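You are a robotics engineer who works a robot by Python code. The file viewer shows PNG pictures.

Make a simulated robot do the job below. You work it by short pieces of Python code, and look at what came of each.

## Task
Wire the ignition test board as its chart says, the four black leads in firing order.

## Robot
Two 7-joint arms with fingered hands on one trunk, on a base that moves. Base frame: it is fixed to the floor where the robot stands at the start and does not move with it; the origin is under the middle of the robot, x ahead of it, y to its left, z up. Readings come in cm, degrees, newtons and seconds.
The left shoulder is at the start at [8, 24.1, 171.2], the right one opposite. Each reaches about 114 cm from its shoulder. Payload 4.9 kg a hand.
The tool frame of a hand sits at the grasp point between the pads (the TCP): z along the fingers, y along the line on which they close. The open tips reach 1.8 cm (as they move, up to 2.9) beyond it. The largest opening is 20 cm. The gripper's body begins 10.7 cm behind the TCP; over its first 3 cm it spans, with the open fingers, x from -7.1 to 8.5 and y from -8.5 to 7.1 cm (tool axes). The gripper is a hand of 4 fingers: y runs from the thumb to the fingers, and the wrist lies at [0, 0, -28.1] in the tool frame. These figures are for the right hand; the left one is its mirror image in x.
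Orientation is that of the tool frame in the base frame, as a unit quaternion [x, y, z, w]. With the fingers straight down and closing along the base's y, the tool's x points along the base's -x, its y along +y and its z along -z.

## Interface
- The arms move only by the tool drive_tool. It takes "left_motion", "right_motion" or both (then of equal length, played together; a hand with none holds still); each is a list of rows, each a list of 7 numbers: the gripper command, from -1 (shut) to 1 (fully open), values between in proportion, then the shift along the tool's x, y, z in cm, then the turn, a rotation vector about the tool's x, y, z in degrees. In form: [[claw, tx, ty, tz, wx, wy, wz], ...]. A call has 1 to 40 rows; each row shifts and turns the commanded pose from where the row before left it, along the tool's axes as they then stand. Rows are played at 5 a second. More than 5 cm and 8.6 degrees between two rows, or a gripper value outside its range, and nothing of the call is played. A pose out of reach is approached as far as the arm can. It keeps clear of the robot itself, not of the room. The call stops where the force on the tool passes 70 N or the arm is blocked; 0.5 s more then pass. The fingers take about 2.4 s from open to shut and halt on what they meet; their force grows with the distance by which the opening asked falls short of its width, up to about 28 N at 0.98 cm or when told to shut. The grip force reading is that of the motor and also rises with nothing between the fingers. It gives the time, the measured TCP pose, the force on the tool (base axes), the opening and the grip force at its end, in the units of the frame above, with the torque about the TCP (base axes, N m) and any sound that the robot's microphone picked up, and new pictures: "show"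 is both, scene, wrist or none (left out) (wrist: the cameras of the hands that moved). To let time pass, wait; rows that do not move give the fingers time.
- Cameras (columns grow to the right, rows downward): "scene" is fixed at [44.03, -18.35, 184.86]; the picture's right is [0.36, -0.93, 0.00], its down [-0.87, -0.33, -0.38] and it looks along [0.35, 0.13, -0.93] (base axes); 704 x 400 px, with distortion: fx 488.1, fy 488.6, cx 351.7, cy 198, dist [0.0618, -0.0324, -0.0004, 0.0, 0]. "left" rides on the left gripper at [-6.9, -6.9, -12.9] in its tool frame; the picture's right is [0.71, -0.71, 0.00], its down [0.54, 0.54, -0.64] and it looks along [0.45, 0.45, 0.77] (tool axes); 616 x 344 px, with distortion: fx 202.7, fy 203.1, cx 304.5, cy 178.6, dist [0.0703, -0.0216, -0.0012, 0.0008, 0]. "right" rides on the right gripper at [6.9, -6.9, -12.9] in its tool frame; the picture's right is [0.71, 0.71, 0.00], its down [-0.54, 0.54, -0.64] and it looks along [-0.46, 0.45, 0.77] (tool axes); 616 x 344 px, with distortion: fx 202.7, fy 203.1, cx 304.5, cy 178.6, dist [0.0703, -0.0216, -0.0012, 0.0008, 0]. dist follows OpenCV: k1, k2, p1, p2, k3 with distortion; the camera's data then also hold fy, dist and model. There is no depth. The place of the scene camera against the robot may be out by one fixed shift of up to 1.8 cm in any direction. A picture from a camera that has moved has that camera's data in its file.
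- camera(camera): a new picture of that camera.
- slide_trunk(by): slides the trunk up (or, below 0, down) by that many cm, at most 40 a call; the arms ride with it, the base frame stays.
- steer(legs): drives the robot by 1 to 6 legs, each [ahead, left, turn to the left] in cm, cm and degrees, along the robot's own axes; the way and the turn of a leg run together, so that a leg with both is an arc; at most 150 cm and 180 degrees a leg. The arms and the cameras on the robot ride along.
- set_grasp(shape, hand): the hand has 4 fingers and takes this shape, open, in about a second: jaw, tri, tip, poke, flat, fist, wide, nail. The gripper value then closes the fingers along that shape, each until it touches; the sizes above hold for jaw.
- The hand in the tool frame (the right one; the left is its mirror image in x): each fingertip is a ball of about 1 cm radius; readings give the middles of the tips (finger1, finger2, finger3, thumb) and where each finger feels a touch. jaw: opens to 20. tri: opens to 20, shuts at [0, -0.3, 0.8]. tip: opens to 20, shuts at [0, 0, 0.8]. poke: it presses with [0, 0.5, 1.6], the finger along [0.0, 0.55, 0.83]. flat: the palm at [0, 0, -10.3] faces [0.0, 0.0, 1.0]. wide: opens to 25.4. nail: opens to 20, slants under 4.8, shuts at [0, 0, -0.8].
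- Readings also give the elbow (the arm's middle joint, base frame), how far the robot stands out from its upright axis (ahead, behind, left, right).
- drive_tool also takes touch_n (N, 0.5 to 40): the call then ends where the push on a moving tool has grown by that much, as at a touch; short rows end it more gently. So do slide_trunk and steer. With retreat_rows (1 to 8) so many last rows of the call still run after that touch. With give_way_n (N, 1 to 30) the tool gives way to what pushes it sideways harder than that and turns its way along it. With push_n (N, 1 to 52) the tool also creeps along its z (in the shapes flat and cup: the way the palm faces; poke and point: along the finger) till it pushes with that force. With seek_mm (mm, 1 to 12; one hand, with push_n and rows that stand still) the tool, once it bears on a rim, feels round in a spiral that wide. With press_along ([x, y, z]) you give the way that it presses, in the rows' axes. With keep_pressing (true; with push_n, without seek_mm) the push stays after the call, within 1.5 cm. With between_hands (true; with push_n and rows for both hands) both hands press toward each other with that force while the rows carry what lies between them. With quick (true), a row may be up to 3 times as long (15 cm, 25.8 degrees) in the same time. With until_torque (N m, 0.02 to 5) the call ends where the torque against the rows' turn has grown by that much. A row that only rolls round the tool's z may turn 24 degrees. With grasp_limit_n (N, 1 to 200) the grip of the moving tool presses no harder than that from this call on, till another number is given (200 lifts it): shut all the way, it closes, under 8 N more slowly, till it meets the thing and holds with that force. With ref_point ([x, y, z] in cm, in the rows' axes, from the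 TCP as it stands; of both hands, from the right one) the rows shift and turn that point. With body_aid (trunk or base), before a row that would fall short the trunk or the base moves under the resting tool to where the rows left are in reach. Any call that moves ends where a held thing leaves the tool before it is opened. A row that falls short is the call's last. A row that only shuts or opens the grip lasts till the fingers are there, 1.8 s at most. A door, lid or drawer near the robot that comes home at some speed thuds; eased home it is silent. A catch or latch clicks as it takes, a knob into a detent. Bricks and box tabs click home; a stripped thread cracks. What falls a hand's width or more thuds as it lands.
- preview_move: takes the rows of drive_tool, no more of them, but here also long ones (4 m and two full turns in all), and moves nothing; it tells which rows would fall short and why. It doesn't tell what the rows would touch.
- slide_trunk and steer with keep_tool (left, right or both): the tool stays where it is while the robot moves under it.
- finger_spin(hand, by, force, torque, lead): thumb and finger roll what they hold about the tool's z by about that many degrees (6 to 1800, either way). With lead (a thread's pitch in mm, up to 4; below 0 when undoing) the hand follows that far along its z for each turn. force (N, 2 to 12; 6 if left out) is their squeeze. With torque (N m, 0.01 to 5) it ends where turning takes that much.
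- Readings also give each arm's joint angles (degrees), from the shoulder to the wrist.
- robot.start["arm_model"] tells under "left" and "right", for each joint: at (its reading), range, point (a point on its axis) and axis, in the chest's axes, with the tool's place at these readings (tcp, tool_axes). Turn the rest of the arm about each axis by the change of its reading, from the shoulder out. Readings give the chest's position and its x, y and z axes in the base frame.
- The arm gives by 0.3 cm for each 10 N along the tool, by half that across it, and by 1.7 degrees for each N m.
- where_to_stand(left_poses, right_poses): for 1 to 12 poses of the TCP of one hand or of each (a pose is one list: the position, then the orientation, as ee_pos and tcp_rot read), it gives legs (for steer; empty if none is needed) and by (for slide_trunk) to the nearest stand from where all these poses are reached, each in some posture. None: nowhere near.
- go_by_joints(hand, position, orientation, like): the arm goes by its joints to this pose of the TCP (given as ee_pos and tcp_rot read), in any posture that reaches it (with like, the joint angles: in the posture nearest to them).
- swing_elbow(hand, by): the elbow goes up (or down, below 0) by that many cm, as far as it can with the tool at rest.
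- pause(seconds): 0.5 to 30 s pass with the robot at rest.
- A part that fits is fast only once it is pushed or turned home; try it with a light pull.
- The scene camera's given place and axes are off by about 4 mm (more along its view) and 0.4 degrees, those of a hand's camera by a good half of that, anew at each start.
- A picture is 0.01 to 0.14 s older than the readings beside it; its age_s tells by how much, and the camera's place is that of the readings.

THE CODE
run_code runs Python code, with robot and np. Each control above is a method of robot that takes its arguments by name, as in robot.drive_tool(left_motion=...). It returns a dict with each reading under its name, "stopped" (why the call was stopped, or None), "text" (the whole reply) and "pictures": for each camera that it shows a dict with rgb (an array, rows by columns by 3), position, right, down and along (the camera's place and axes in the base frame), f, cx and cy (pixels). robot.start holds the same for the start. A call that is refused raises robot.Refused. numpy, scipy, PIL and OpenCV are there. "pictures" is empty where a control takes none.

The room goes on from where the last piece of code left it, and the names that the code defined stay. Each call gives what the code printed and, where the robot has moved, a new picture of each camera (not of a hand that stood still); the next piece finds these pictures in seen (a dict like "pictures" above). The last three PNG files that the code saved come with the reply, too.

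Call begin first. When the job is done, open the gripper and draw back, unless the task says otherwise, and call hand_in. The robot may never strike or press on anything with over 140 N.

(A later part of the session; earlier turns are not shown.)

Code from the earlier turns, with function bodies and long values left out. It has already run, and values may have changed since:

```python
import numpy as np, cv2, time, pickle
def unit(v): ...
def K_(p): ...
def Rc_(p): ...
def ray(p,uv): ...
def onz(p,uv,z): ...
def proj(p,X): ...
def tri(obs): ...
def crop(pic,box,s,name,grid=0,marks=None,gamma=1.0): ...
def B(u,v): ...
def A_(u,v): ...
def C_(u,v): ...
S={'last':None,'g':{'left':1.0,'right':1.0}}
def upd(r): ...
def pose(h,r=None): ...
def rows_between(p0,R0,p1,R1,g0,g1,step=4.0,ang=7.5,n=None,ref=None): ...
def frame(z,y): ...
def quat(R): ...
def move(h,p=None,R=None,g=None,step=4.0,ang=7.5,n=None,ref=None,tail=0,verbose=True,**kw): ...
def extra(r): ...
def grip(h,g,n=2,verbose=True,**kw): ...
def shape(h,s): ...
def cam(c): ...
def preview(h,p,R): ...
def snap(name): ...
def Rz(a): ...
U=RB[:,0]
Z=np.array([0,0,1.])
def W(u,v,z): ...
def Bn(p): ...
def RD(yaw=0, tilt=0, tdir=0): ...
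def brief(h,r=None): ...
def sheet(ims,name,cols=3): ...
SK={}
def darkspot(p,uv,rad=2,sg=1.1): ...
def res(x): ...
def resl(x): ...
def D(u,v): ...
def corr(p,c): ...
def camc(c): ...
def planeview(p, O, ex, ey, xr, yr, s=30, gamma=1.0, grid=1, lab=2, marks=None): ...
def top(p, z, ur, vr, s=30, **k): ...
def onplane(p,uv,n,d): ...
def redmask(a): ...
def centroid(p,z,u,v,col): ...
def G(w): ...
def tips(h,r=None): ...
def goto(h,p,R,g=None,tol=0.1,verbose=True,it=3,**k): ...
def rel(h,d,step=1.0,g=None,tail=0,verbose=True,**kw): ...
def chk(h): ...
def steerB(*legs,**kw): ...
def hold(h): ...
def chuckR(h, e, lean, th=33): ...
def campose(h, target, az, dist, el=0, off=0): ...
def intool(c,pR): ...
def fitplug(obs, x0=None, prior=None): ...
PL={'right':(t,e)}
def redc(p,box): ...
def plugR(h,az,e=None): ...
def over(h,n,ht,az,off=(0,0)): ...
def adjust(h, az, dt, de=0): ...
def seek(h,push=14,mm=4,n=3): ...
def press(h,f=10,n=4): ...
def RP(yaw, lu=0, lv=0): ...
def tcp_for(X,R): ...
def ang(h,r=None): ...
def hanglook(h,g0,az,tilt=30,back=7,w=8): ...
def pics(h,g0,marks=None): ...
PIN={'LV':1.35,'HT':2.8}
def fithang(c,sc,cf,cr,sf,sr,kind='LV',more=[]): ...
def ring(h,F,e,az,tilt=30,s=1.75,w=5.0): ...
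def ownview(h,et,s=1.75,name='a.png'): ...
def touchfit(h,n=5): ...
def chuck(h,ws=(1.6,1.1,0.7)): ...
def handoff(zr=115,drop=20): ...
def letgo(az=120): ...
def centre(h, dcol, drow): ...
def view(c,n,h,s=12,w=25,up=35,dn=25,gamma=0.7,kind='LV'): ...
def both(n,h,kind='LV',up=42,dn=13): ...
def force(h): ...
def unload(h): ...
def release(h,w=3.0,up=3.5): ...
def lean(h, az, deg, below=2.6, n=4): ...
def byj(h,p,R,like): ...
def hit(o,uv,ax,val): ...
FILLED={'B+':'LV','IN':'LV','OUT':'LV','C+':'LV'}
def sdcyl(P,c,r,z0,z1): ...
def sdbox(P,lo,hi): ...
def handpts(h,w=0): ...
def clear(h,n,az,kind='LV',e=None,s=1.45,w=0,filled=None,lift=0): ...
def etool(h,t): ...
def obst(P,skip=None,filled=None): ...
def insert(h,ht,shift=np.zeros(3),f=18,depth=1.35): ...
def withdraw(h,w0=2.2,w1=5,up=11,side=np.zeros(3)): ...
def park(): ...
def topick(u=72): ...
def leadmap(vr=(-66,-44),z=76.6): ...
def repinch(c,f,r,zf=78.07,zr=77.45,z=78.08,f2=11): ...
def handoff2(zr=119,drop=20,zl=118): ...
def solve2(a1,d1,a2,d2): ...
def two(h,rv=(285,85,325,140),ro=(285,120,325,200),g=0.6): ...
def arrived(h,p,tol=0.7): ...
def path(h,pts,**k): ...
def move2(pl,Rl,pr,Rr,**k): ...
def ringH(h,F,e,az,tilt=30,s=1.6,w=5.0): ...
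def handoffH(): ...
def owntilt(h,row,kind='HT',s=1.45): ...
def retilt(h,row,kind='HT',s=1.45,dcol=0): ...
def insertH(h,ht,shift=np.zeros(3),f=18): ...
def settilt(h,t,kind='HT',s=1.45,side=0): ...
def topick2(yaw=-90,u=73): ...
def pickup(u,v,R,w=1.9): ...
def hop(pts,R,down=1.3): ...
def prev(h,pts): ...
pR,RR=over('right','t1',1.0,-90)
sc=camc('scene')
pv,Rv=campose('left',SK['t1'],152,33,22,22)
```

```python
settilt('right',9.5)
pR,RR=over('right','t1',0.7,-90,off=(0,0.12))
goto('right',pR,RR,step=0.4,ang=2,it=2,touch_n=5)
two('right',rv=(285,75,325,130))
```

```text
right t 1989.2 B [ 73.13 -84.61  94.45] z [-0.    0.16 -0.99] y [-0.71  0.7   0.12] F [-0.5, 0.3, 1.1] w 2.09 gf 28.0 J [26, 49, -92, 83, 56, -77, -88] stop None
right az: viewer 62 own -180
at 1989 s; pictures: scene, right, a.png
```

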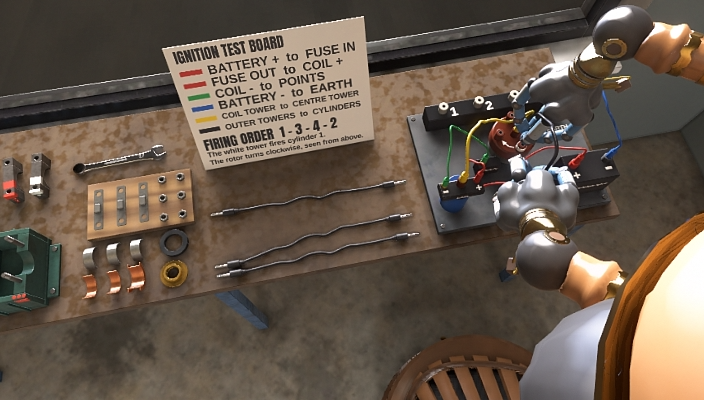

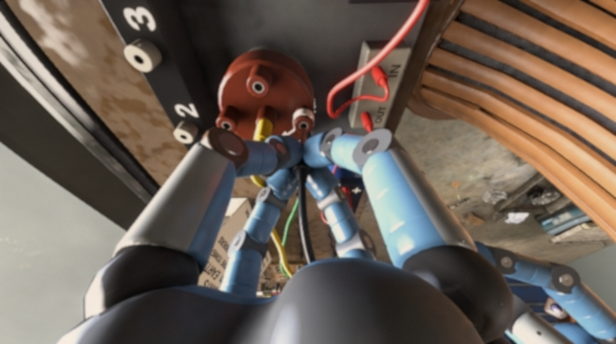

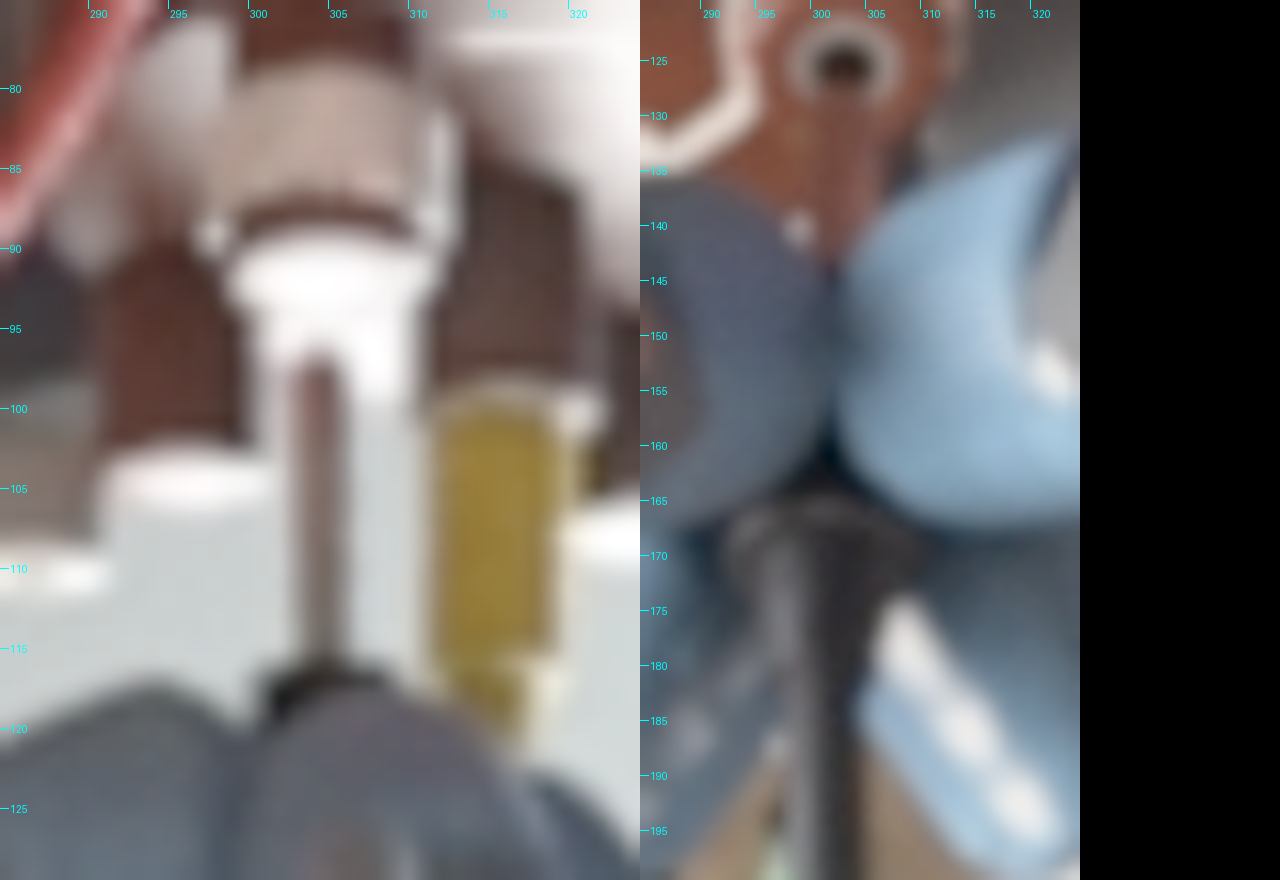

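```python
sh=solve2(62,0.10,180,-0.02);print(Bn(sh))
r=insertH('right',0.9,sh,f=25)
two('right',rv=(285,75,325,130))
```

```text
[0.02 0.1  0.  ]
touch at depth 0.74 True
right t 1995.6 B [ 73.15 -84.56  92.79] z [-0.    0.16 -0.99] y [-0.71  0.7   0.12] F [-0.8, -2.2, 6.8] w 2.09 gf 27.9 J [25, 48, -92, 80, 56, -75, -89] stop None
   went [ 0.01  0.07 -0.02] [[0.79, -0.04, 0.56], [0.02, 0.71, 0.38], [-0.79, -0.14, 0.29], [0.03, -0.83, 0.64]]
depth 0.76
right t 1998.1 B [ 73.13 -84.52  92.01] z [ 0.    0.16 -0.99] y [-0.71  0.7   0.12] F [-4.4, -6.7, 24.4] w 2.14 gf 28.1 J [25, 48, -92, 79, 55, -74, -90] stop None
   went [-0.02  0.03 -0.78] [[0.78, 0.15, 0.52], [0.03, 0.7, 0.24], [-0.67, 0.02, 0.33], [0.0, -0.79, 0.54]]
depth 1.54
right az: viewer 62 own -180
at 1998 s; pictures: scene, right, a.png
```

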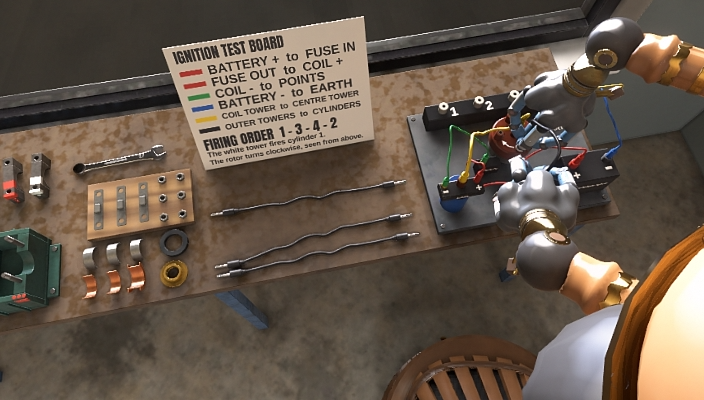

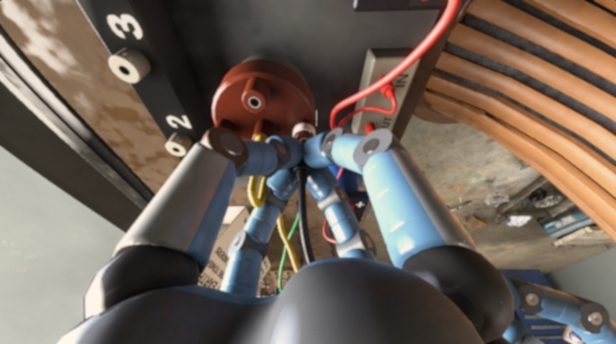

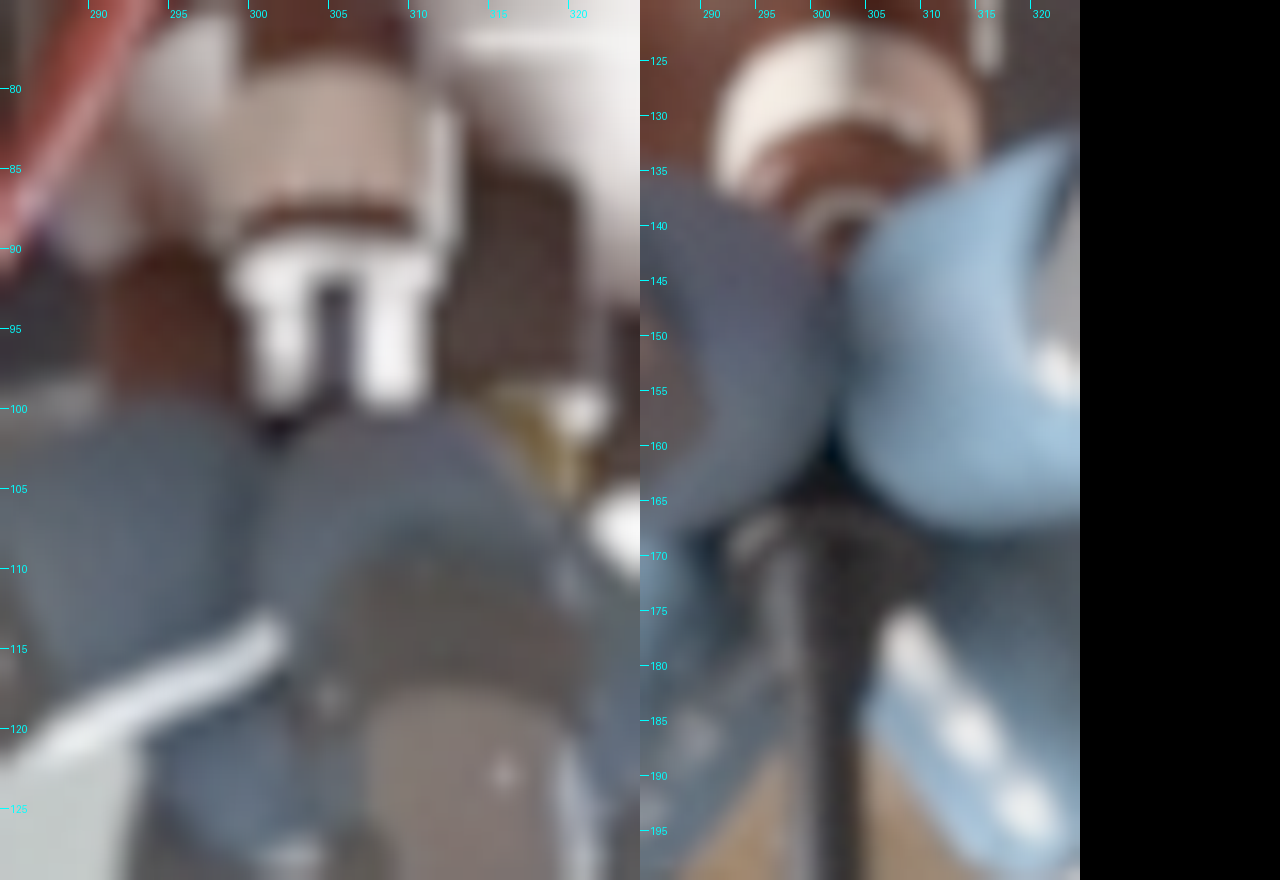

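```python
print(S['last']['right_force'] if 'right_force' in S['last'] else [k for k in S['last']], force('right'))
rel('right',Z*0.45,0.25,tail=2,verbose=False);print(force('right'))
rel('right',W(-0.16,-0.14,0),0.1,tail=3,verbose=False);print(force('right'))
r=press('right',12,n=8)
```

```text
['stopped', 'text', 'time', 'left_ee_pos', 'left_tcp_rot', 'left_wrist_force', 'left_mean force', 'left_moment', 'left_grip_width', 'left_grip_force', 'left_shape', 'left_fingertips', 'left_touch', 'left_joint angles', 'left_elbow', 'right_ee_pos', 'right_tcp_rot', 'right_wrist_force', 'right_mean force', 'right_moment', 'right_grip_width', 'right_grip_force', 'right_shape', 'right_fingertips', 'right_touch', 'right_joint angles', 'right_elbow', "right joints allow a turn about the tool's z of", 'trunk travel left (down, up)', 'robot x, y, heading', 'stands out', 'chest position', 'chest axes', 'pictures'] [-3.2 -6.7 24.9]
[-2.8 -4.3 13.6]
[-0.6 -0.8 12.9]
right t 2004.0 B [ 73.14 -84.5   91.88] z [ 0.    0.16 -0.99] y [-0.71  0.7   0.11] F [0.2, -0.4, 12.1] w 2.14 gf 27.7 J [25, 48, -92, 80, 55, -74, -90] stop None
   went [ 0.06  0.04 -0.11] [[0.79, 0.01, 0.5], [-0.03, 0.69, 0.33], [-0.83, -0.02, 0.32], [0.11, -0.83, 0.63]]
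at 2004 s; pictures: scene
```

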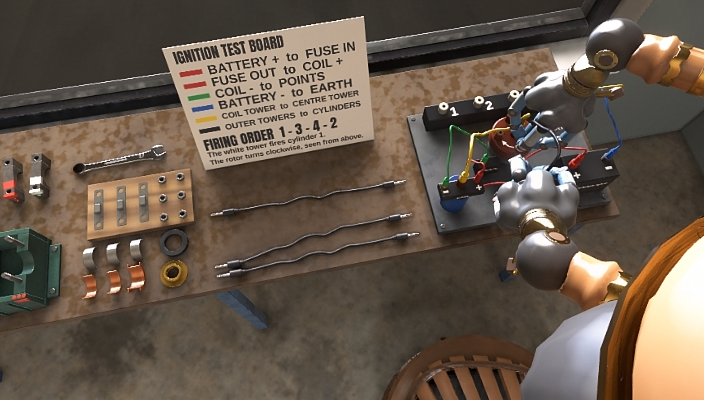

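```python
r=press('right',25,n=12)
print(r['right_moment'])
two('right',rv=(285,75,325,130))
```

```text
right t 2006.9 B [ 73.15 -84.65  90.71] z [ 0.    0.16 -0.99] y [-0.71  0.7   0.11] F [-2.3, -2.7, 23.3] w 2.15 gf 28.2 J [25, 47, -92, 78, 55, -73, -91] stop None
   >> heard: snap
   went [ 0.01 -0.15 -1.17] [[0.83, 0.13, 0.48], [-0.01, 0.67, 0.28], [-0.79, -0.02, 0.31], [0.05, -0.8, 0.67]]
[0.03, -0.05, 0.06]
right az: viewer 62 own -180
at 2007 s; pictures: scene, right, a.png
```

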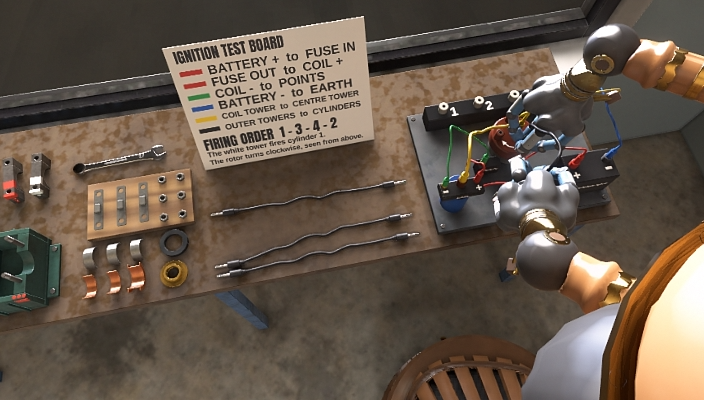

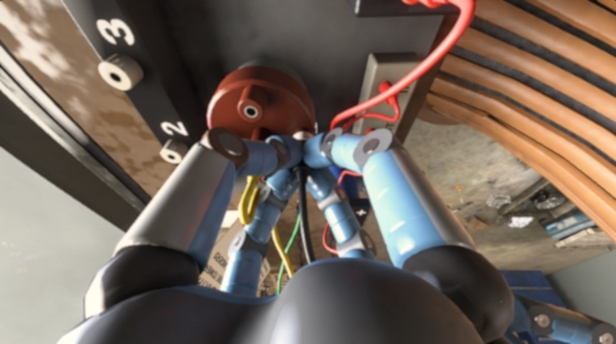

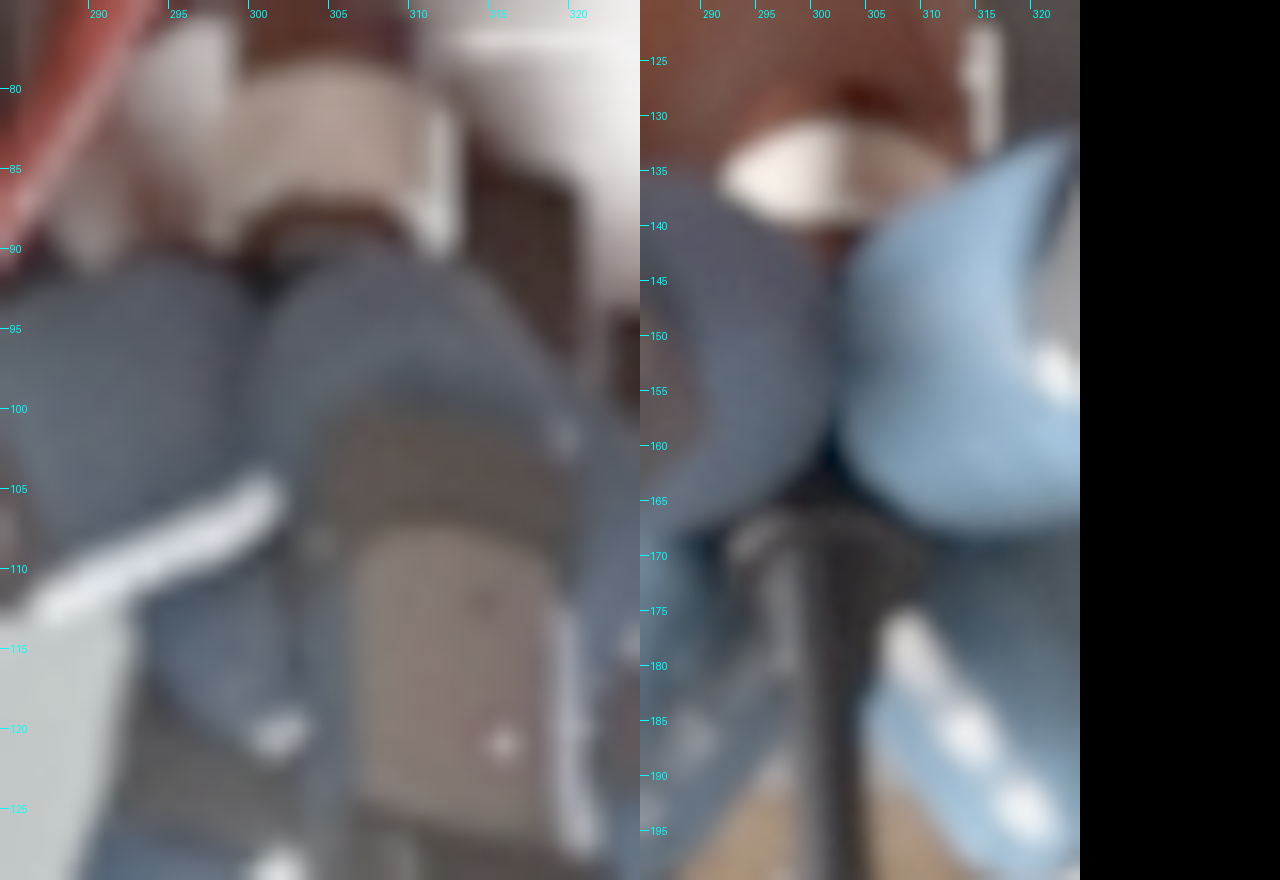

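```python
FILLED['t1']='HT'
unload('right')
r=path('left',[(W(59,-73,108),chuckR('left',Z,Rz(148)@U,44)),(W(63,-63,111),chuckR('left',Z,Rz(135)@U,36)),(W(70,-60,110),chuckR('left',Z,Rz(115)@U,30))],step=1.5,ang_=3,touch_n=6);chk('left')
r=withdraw('right',w0=2.5,w1=4.5,up=15,side=W(-1,-3,0))
sc=camc('scene');crop(sc,(330,20,650,260),4,'a.png')
```

```text
force [ 3.2 -0.1  2.2]
left t 2022.8 B [ 70.14 -59.99 109.98] z [ 0.21 -0.46 -0.86] y [-0.39 -0.85  0.36] F [0.0, -0.2, -1.5] w 2.12 gf 28.1 J [86, -1, -66, 126, 30, -112, -102] stop None
    left [[-1.32, 0.15, 0.49], [-0.19, 1.39, 0.45], [1.57, -0.05, 0.48], [0.06, -1.36, 0.47]] [[-0.64, 0.0, 0.55], [-0.11, 0.84, 0.44], [0.91, -0.08, 0.41], [0.09, -0.86, 0.69]]
force [ 1.2 -2.4  2.3]
right t 2036.5 B [ 72.03 -87.72 108.35] z [-0.    0.17 -0.99] y [-0.7   0.7   0.12] F [0.0, -0.3, 0.1] w 4.37 gf 0.0 J [32, 55, -87, 99, 62, -89, -83] stop None
at 2037 s; pictures: scene, right, left, a.png
```

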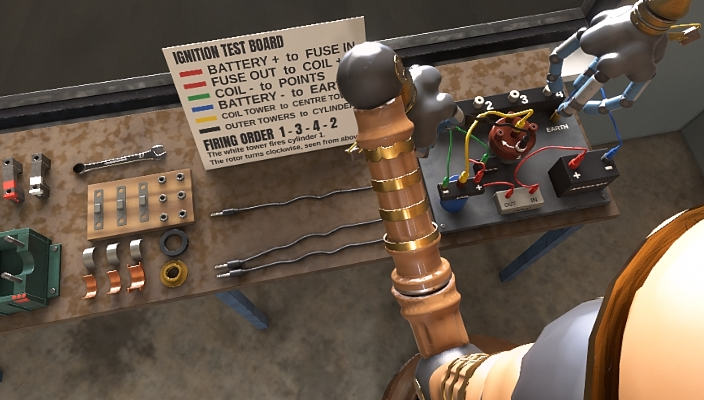

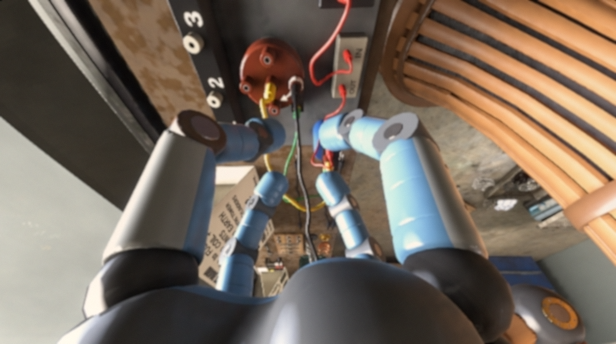

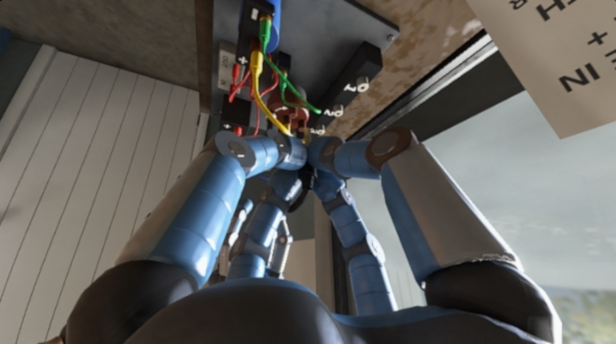

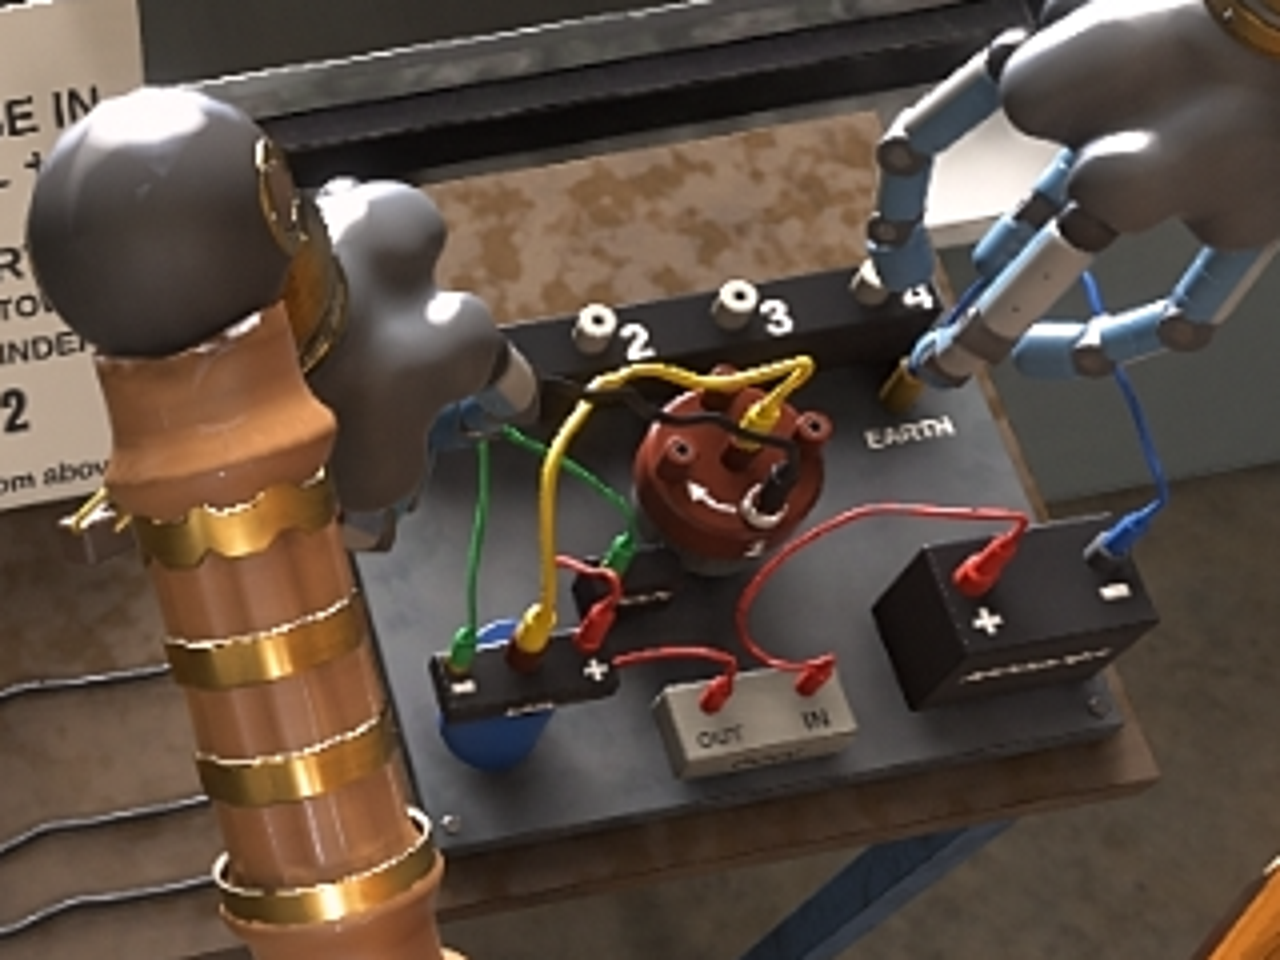

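```python
r=path('left',[(W(80,-66,107),chuckR('left',Z,Rz(130)@U,15))],step=1.5,ang_=3,touch_n=6);chk('left')
c_,e_=touchfit('left')
im=ownview('left',e_,1.45)
PL['left']=(c_-(PIN['HT']+1.45)*e_,e_)
pL,RL=over('left','c1',1.0,140);print(Bn(pL))
prev('left',[(pL+14*Z,RL),(pL,RL)])
pv,Rv=campose('right',SK['c1'],-92,34,20,22);print(Bn(pv))
prev('right',[(pv+W(-4,-6,12),chuckR('right',Z,Rz(-92)@U,35)),(pv,Rv)])
```

```text
left t 2042.5 B [ 79.85 -65.99 107.19] z [ 0.18 -0.2  -0.96] y [-0.1  -0.98  0.18] F [-0.6, -0.3, 0.0] w 2.12 gf 27.9 J [54, 23, -64, 110, 28, -103, -61] stop None
    left [[-1.37, -0.01, 0.49], [-0.23, 1.45, 0.52], [1.57, -0.05, 0.48], [0.06, -1.36, 0.47]] [[-0.65, 0.06, 0.49], [-0.08, 0.68, 0.4], [0.9, -0.06, 0.34], [0.01, -0.67, 0.58]]
left touching [ True  True  True  True] gf 28.3 tips [-1.37 -0.01  0.49 -0.23  1.45  0.52  1.57 -0.05  0.48  0.06 -1.36  0.47] 
   centre [0.06 0.01 0.46] e [ 0.05  0.21 -0.98] tilt 12.3
want front/rear rows [152.49 176.32] px/cm 9.1
[ 88.   -71.53  90.92]
left 4 every row is in reach
left fingertips at the last pose, as now bent (base frame): [[111.4, -15.6, 90.3], [113.0, -16.2, 90.6], [113.6, -14.0, 90.4], [111.6, -13.8, 90.1]]
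[ 87.54 -87.39  96.6 ]
right 4 every row is in reach
right fingertips at the last pose, as now bent (base frame): [[118.7, -30.3, 94.2], [117.4, -28.0, 97.9], [121.3, -25.7, 97.9], [122.7, -28.1, 94.3]]
at 2046 s; pictures: scene, left, a.png
```

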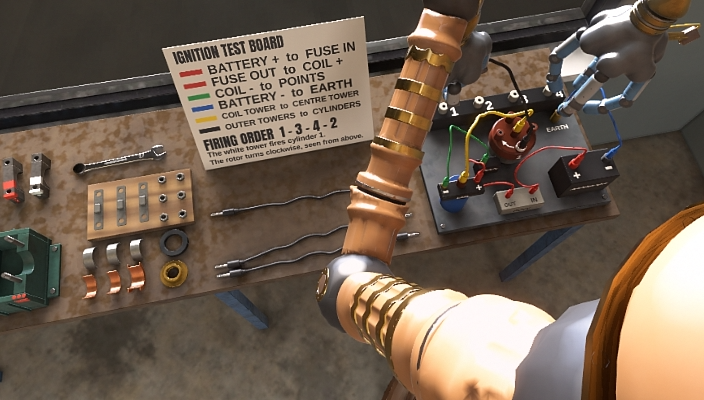

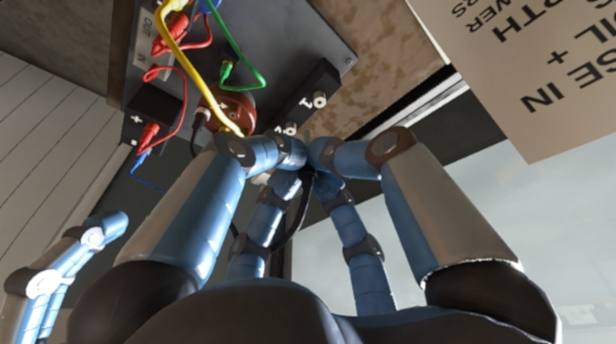

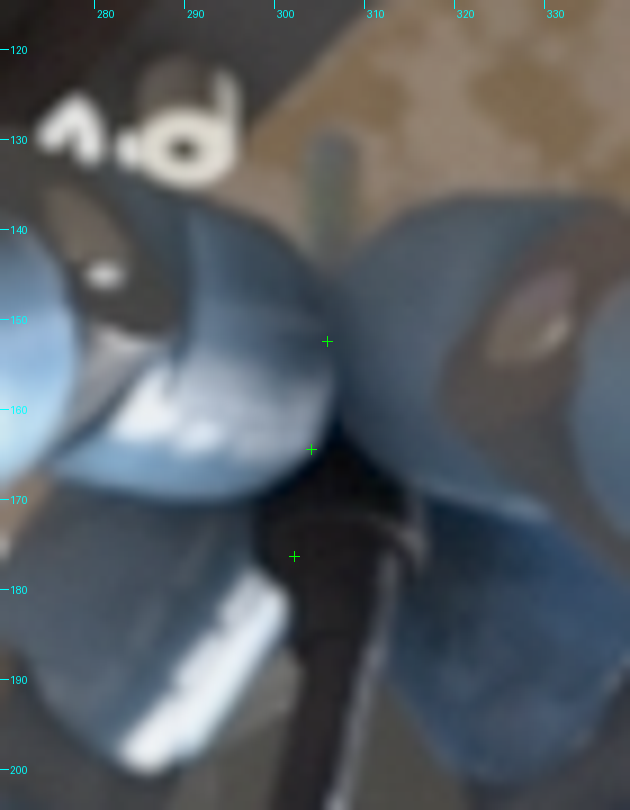

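```python
print(owntilt('left',129.3))
settilt('left',11)
pL,RL=over('left','c1',1.0,140)
r=path('left',[(pL+14*Z,RL),(pL+2*Z,RL)],step=1.2,ang_=3,touch_n=6);chk('left')
goto('left',pL,RL,step=0.6,it=2,touch_n=5)
grip('right',G(2.0),verbose=False)
r=path('right',[(pv+W(-4,-6,13),chuckR('right',Z,Rz(-92)@U,35)),(pv+W(0,-2,5),Rv),(pv,Rv)],step=1.5,ang_=3,touch_n=6)
two('left',rv=(280,70,330,140))
```

```text
18.93121353636627
left t 2058.8 B [ 88.   -71.54  92.85] z [ 0.14 -0.13 -0.98] y [ 0.08 -0.99  0.14] F [0.4, -0.1, -0.8] w 2.15 gf 28.0 J [35, 30, -59, 78, 27, -83, -49] stop None
    left [[-1.22, 0.12, 0.4], [-0.4, 1.32, 0.45], [1.57, -0.05, 0.48], [0.04, -1.33, 0.39]] [[-0.57, -0.01, 0.47], [-0.22, 0.67, 0.3], [0.95, -0.07, 0.47], [-0.06, -0.7, 0.48]]
left t 2060.9 B [ 87.97 -71.47  90.95] z [ 0.14 -0.12 -0.98] y [ 0.08 -0.99  0.13] F [0.5, 0.1, -0.4] w 2.15 gf 27.4 J [34, 30, -59, 75, 26, -81, -49] stop None
right t 2074.5 B [ 87.83 -87.32  96.53] z [ 0.02  0.79 -0.61] y [-0.7   0.45  0.56] F [0.2, -0.1, 0.1] w 1.97 gf 0.1 J [8, 51, -56, 26, 99, -73, -150] stop None
right az: viewer 178 own 50
at 2075 s; pictures: scene, right, left, a.png
```

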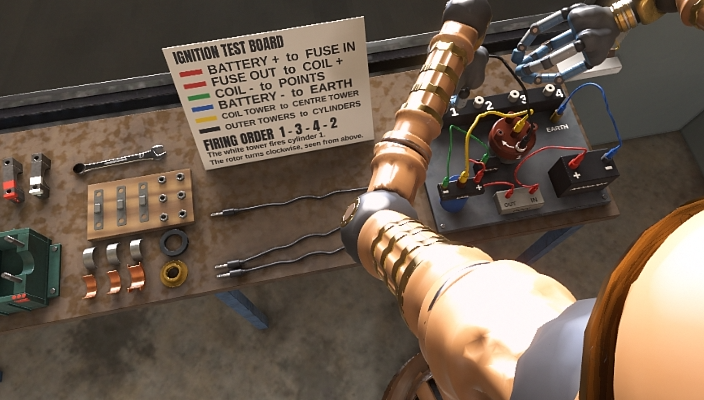

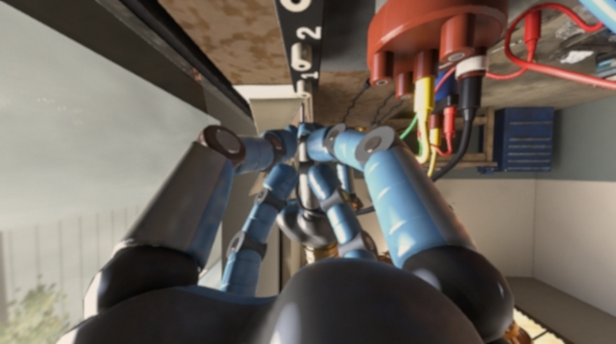

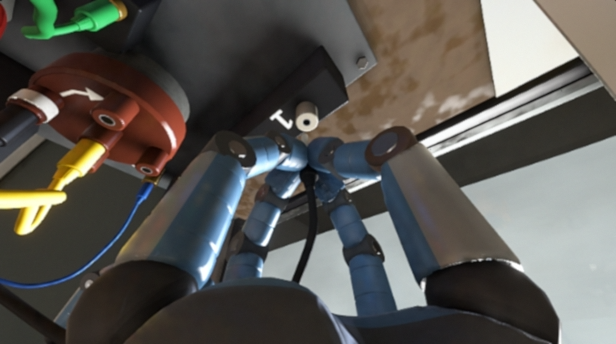

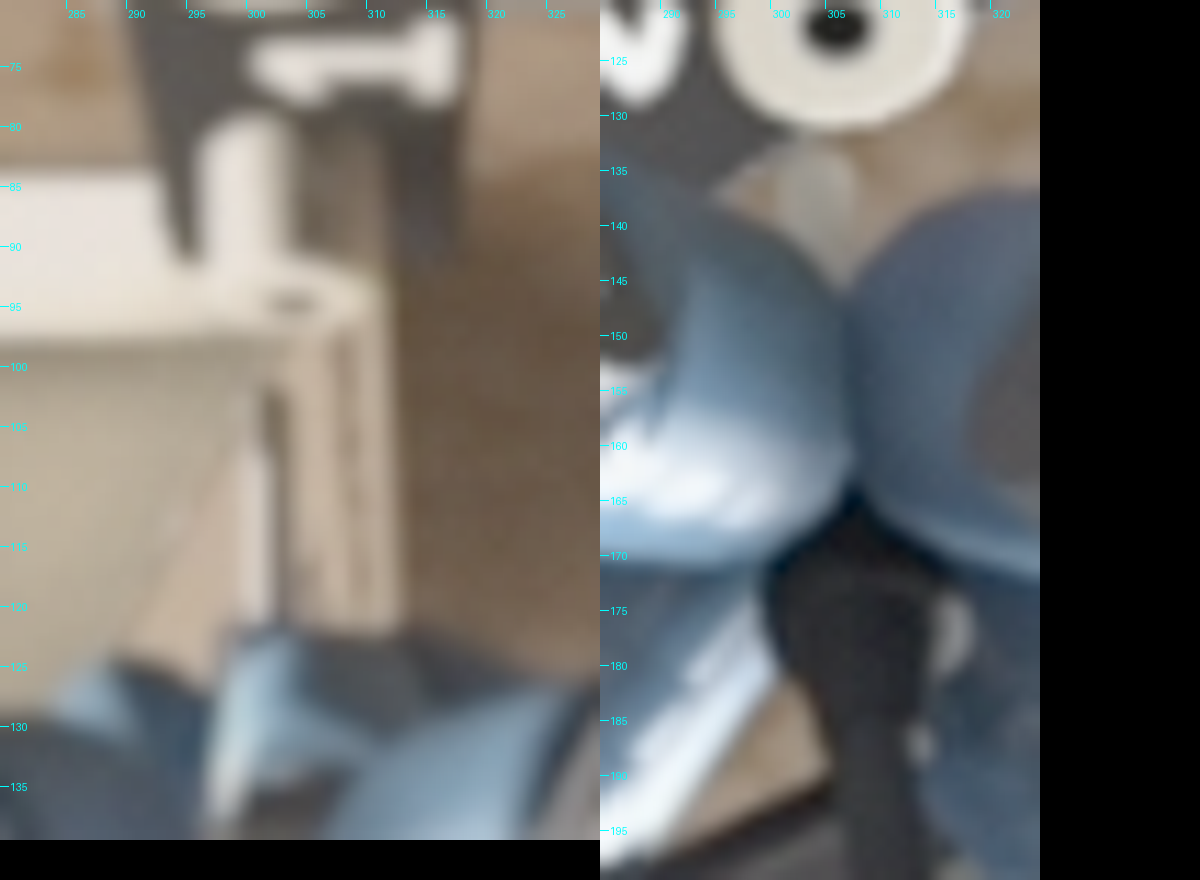

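```python
lean('left',-81,6.3,below=4.1)
rel('left',solve2(50,0.2,178,0.36)-0.25*Z,0.2,tail=3,verbose=False);chk('left')
two('left',rv=(285,80,325,135))
```

```text
left t 2079.8 B [ 88.07 -72.    91.04] z [ 0.13 -0.01 -0.99] y [ 0.08 -1.    0.03] F [-0.5, -0.5, 0.4] w 1.94 gf 19.6 J [30, 33, -60, 73, 24, -84, -46] stop None
    left [[-1.11, -0.06, 0.35], [-0.64, 1.11, 0.44], [1.73, 0.0, 0.7], [0.06, -1.34, 0.53]] [[-0.48, 0.08, 0.48], [-0.3, 0.56, 0.41], [1.17, 0.07, 0.65], [0.18, -0.73, 0.55]]
right az: viewer 178 own 50
at 2082 s; pictures: scene, left, a.png
```

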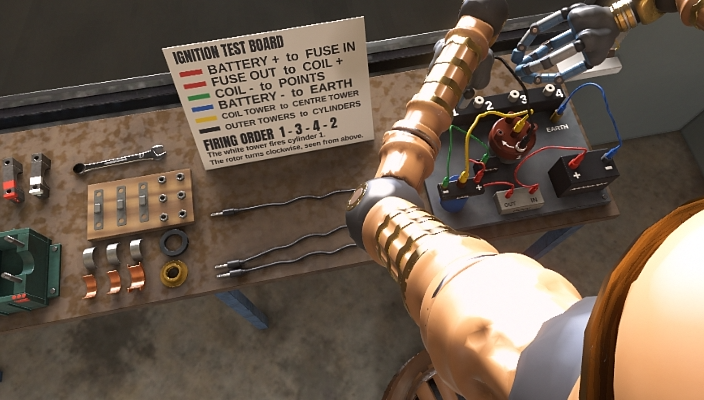

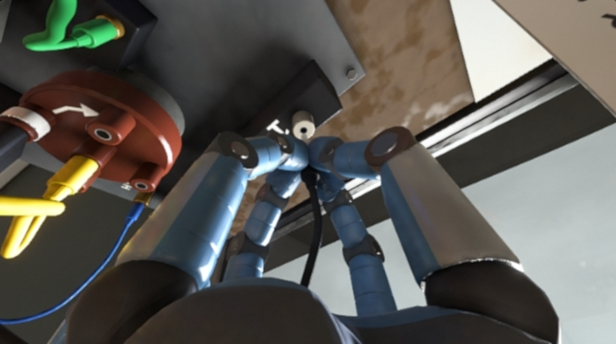

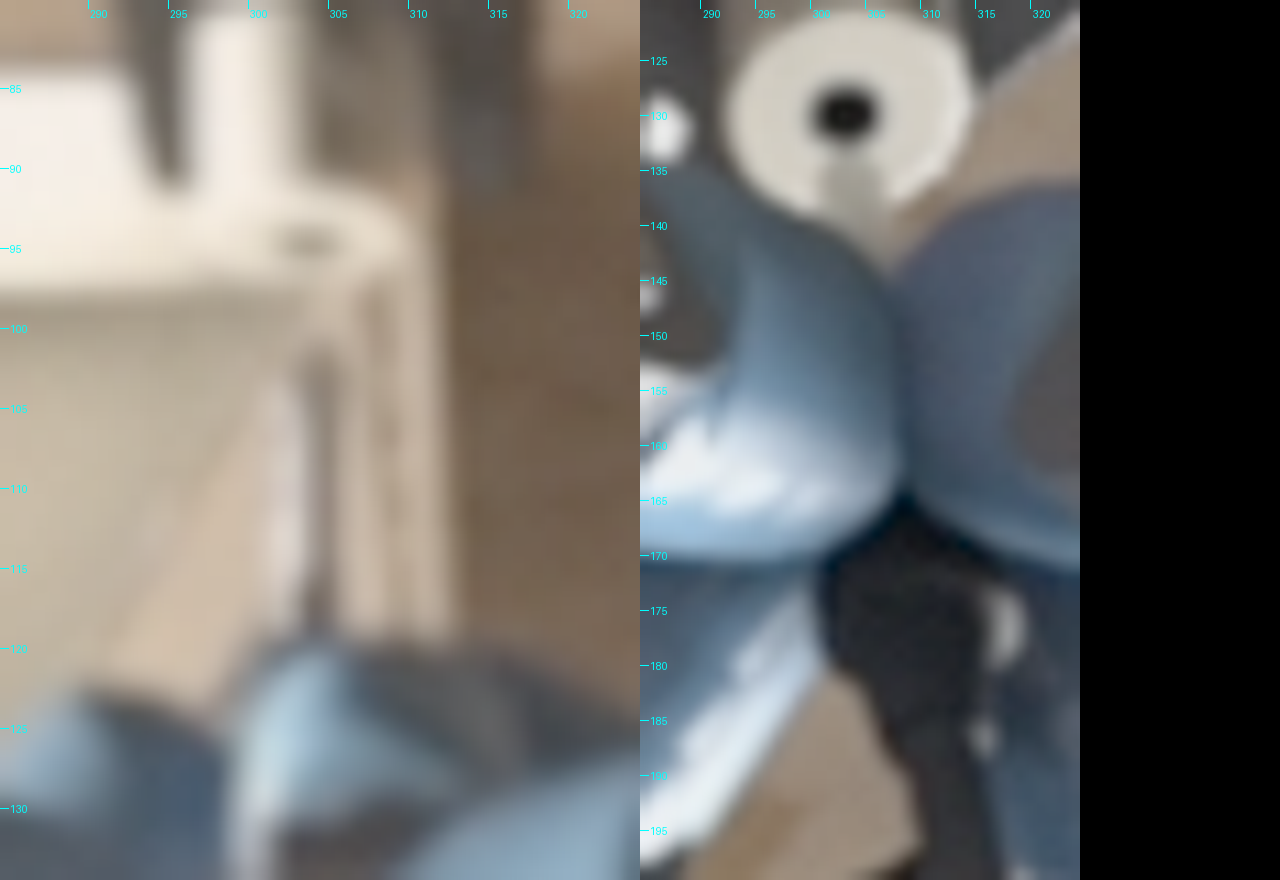

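```python
lc=camc('left');rc=camc('right')
H=tri([(lc,(303.2,129.9)),(rc,(303.8,94.7))]);print(Bn(H[0]),H[1:])
def leanof(c,tip,top,X):
    # lean (deg) of the image line tip->top against the vertical through X, toward picture right
    n=np.cross(ray(c,tip),ray(c,top));n=unit(n)*np.sign(n@c['right']);h_=unit(n-Z*(n@Z))
    return round(np.degrees(np.arctan2(*Bn(h_)[[1,0]]))),np.degrees(np.arctan2(-n@Z,n@h_)).round(1),round(float((np.array(c['position'])-X)@n/(n@h_)),2)
try:
    print(leanof(lc,(303.7,136),(310,176),H[0]),leanof(rc,(303.5,102),(303.7,118),H[0]))
except Exception as ex: print(ex,ray(lc,(300,100)))
print(tips('left'))
```

```text
[ 88.18 -71.42  84.88] (array([0.05, 0.05]),)
operands could not be broadcast together with shapes (2,3) (2,)  (array([101.08, -14.18, 102.44]), array([ 0.43, -0.02, -0.9 ]))
[[111.37 -15.45  90.27]
 [112.45 -16.11  90.27]
 [113.71 -13.8   90.29]
 [111.57 -13.71  90.21]]
at 2085 s; pictures: none, as the robot has not moved
```

```python
def leanof(c,tip,top,X):
    n=np.cross(ray(c,tip)[1],ray(c,top)[1]);n=unit(n)*np.sign(n@np.array(c['right']));h_=unit(n-Z*(n@Z))
    return round(np.degrees(np.arctan2(*Bn(h_)[[1,0]]))),float(np.degrees(np.arctan2(-n@Z,n@h_)).round(1)),round(float((np.array(c['position'])-X)@n/(n@h_)),2)
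print(leanof(lc,(303.7,136),(310,176),H[0]),leanof(rc,(303.5,102),(303.7,118),H[0]))
```

```text
(57, 1.1, -0.07) (178, 0.9, -0.11)
at 2085 s; pictures: none, as the robot has not moved
```

```python
p0=pose('left')[0]
rel('left',solve2(57,0.0,178,0.05)-0.5*Z,0.3,tail=1,verbose=False)
r=rel('left',-3.0*Z,0.12,touch_n=2.5,verbose=False);print('touch at depth',round((p0-pose('left')[0])[2]-1.0,2),r['stopped'] is not None)
r=press('left',8,n=5);print(round((p0-pose('left')[0])[2]-1.0,2));chk('left')
two('left',rv=(285,80,325,135))
```

```text
touch at depth 0.86 True
left t 2093.4 B [ 87.63 -71.43  88.58] z [ 0.13 -0.01 -0.99] y [ 0.08 -1.    0.02] F [-0.8, 1.3, 5.9] w 1.81 gf 26.1 J [30, 32, -60, 71, 23, -81, -47] stop None
   went [ 0.02  0.17 -0.32] [[-0.47, 0.13, 0.32], [-0.32, 0.53, 0.52], [1.23, 0.11, 0.52], [0.0, -0.64, 0.51]]
1.18
    left [[-1.05, -0.06, 0.41], [-0.53, 1.04, 0.34], [1.79, 0.11, 0.65], [0.03, -1.21, 0.43]] [[-0.47, 0.13, 0.32], [-0.32, 0.53, 0.52], [1.23, 0.11, 0.52], [0.0, -0.64, 0.51]]
right az: viewer 178 own 50
at 2093 s; pictures: scene, left, a.png
```

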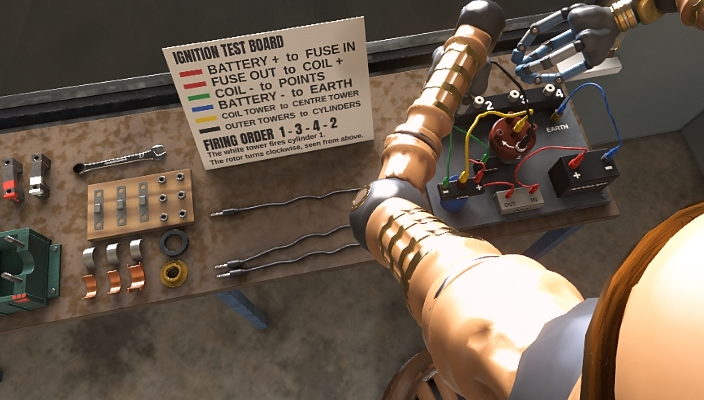

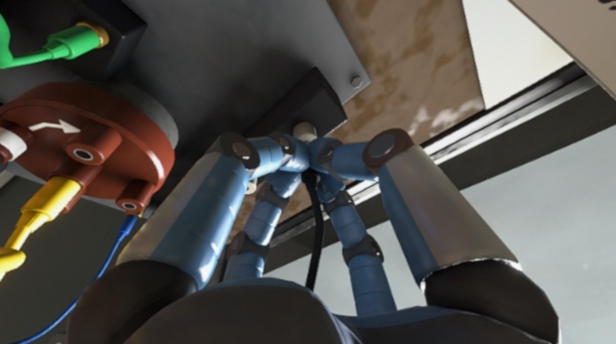

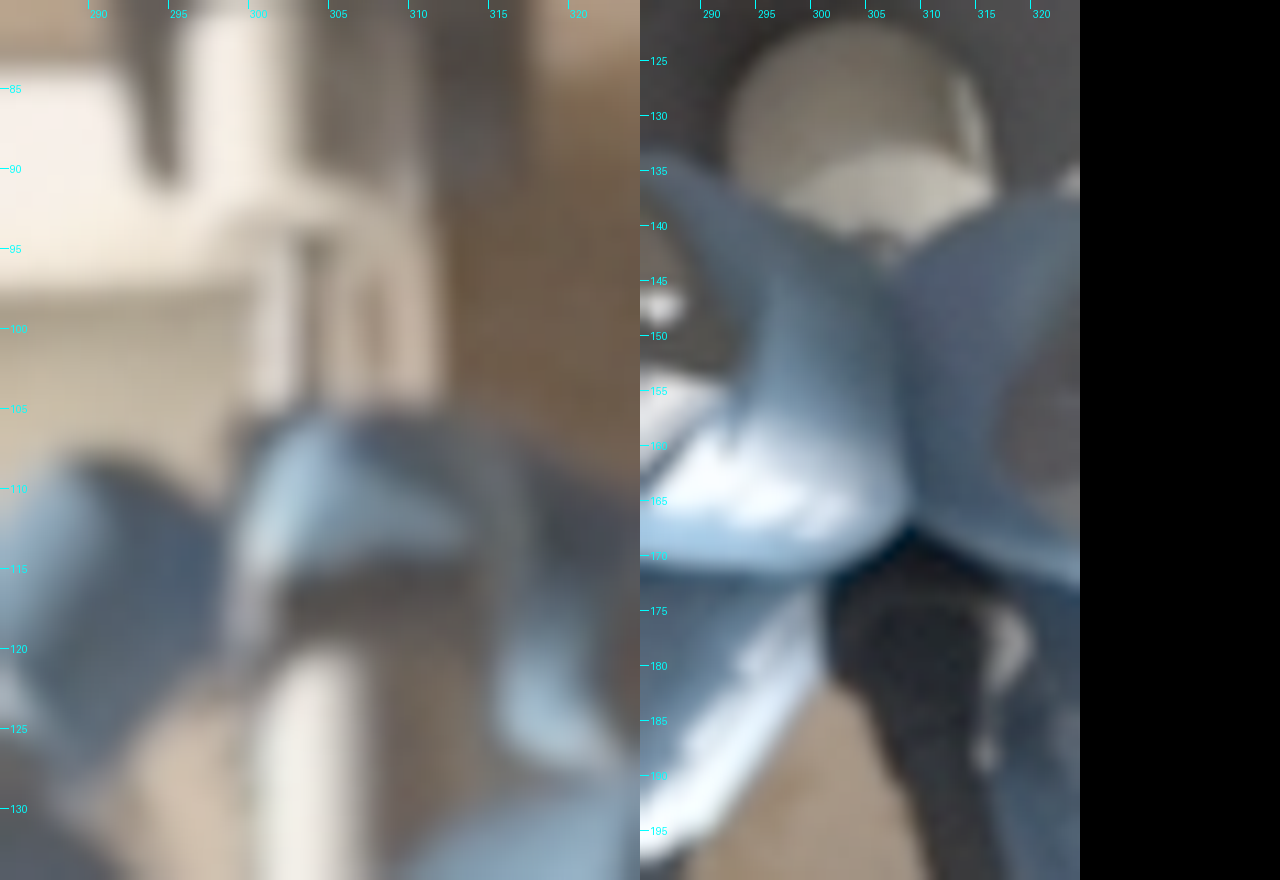

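```python
r=press('left',16,n=8);print(round((p0-pose('left')[0])[2]-1.0,2))
if 'snap' not in r['text']:
    r=press('left',25,n=10);print(round((p0-pose('left')[0])[2]-1.0,2))
chk('left')
two('left',rv=(285,80,325,135))
```

```text
left t 2095.2 B [ 87.73 -71.56  87.88] z [ 0.13 -0.01 -0.99] y [ 0.08 -1.    0.02] F [-5.6, 1.6, 16.4] w 1.83 gf 26.8 J [29, 32, -60, 69, 23, -80, -47] stop None
   went [ 0.1  -0.13 -0.7 ] [[-0.45, -0.03, 0.39], [-0.34, 0.57, 0.64], [1.07, 0.11, 0.59], [0.12, -0.53, 0.51]]
1.88
left t 2097.6 B [ 87.6  -71.5   87.45] z [ 0.13 -0.01 -0.99] y [ 0.08 -1.    0.02] F [-7.3, 0.7, 20.5] w 1.87 gf 26.6 J [29, 32, -60, 68, 23, -79, -47] stop None
   went [-0.13  0.06 -0.43] [[-0.43, -0.03, 0.38], [-0.29, 0.54, 0.63], [1.14, 0.13, 0.61], [0.12, -0.55, 0.52]]
2.31
    left [[-1.0, -0.18, 0.33], [-0.72, 0.99, 0.25], [1.79, 0.11, 0.65], [0.03, -1.21, 0.43]] [[-0.43, -0.03, 0.38], [-0.29, 0.54, 0.63], [1.14, 0.13, 0.61], [0.12, -0.55, 0.52]]
right az: viewer 178 own 50
at 2098 s; pictures: scene, left, a.png
```

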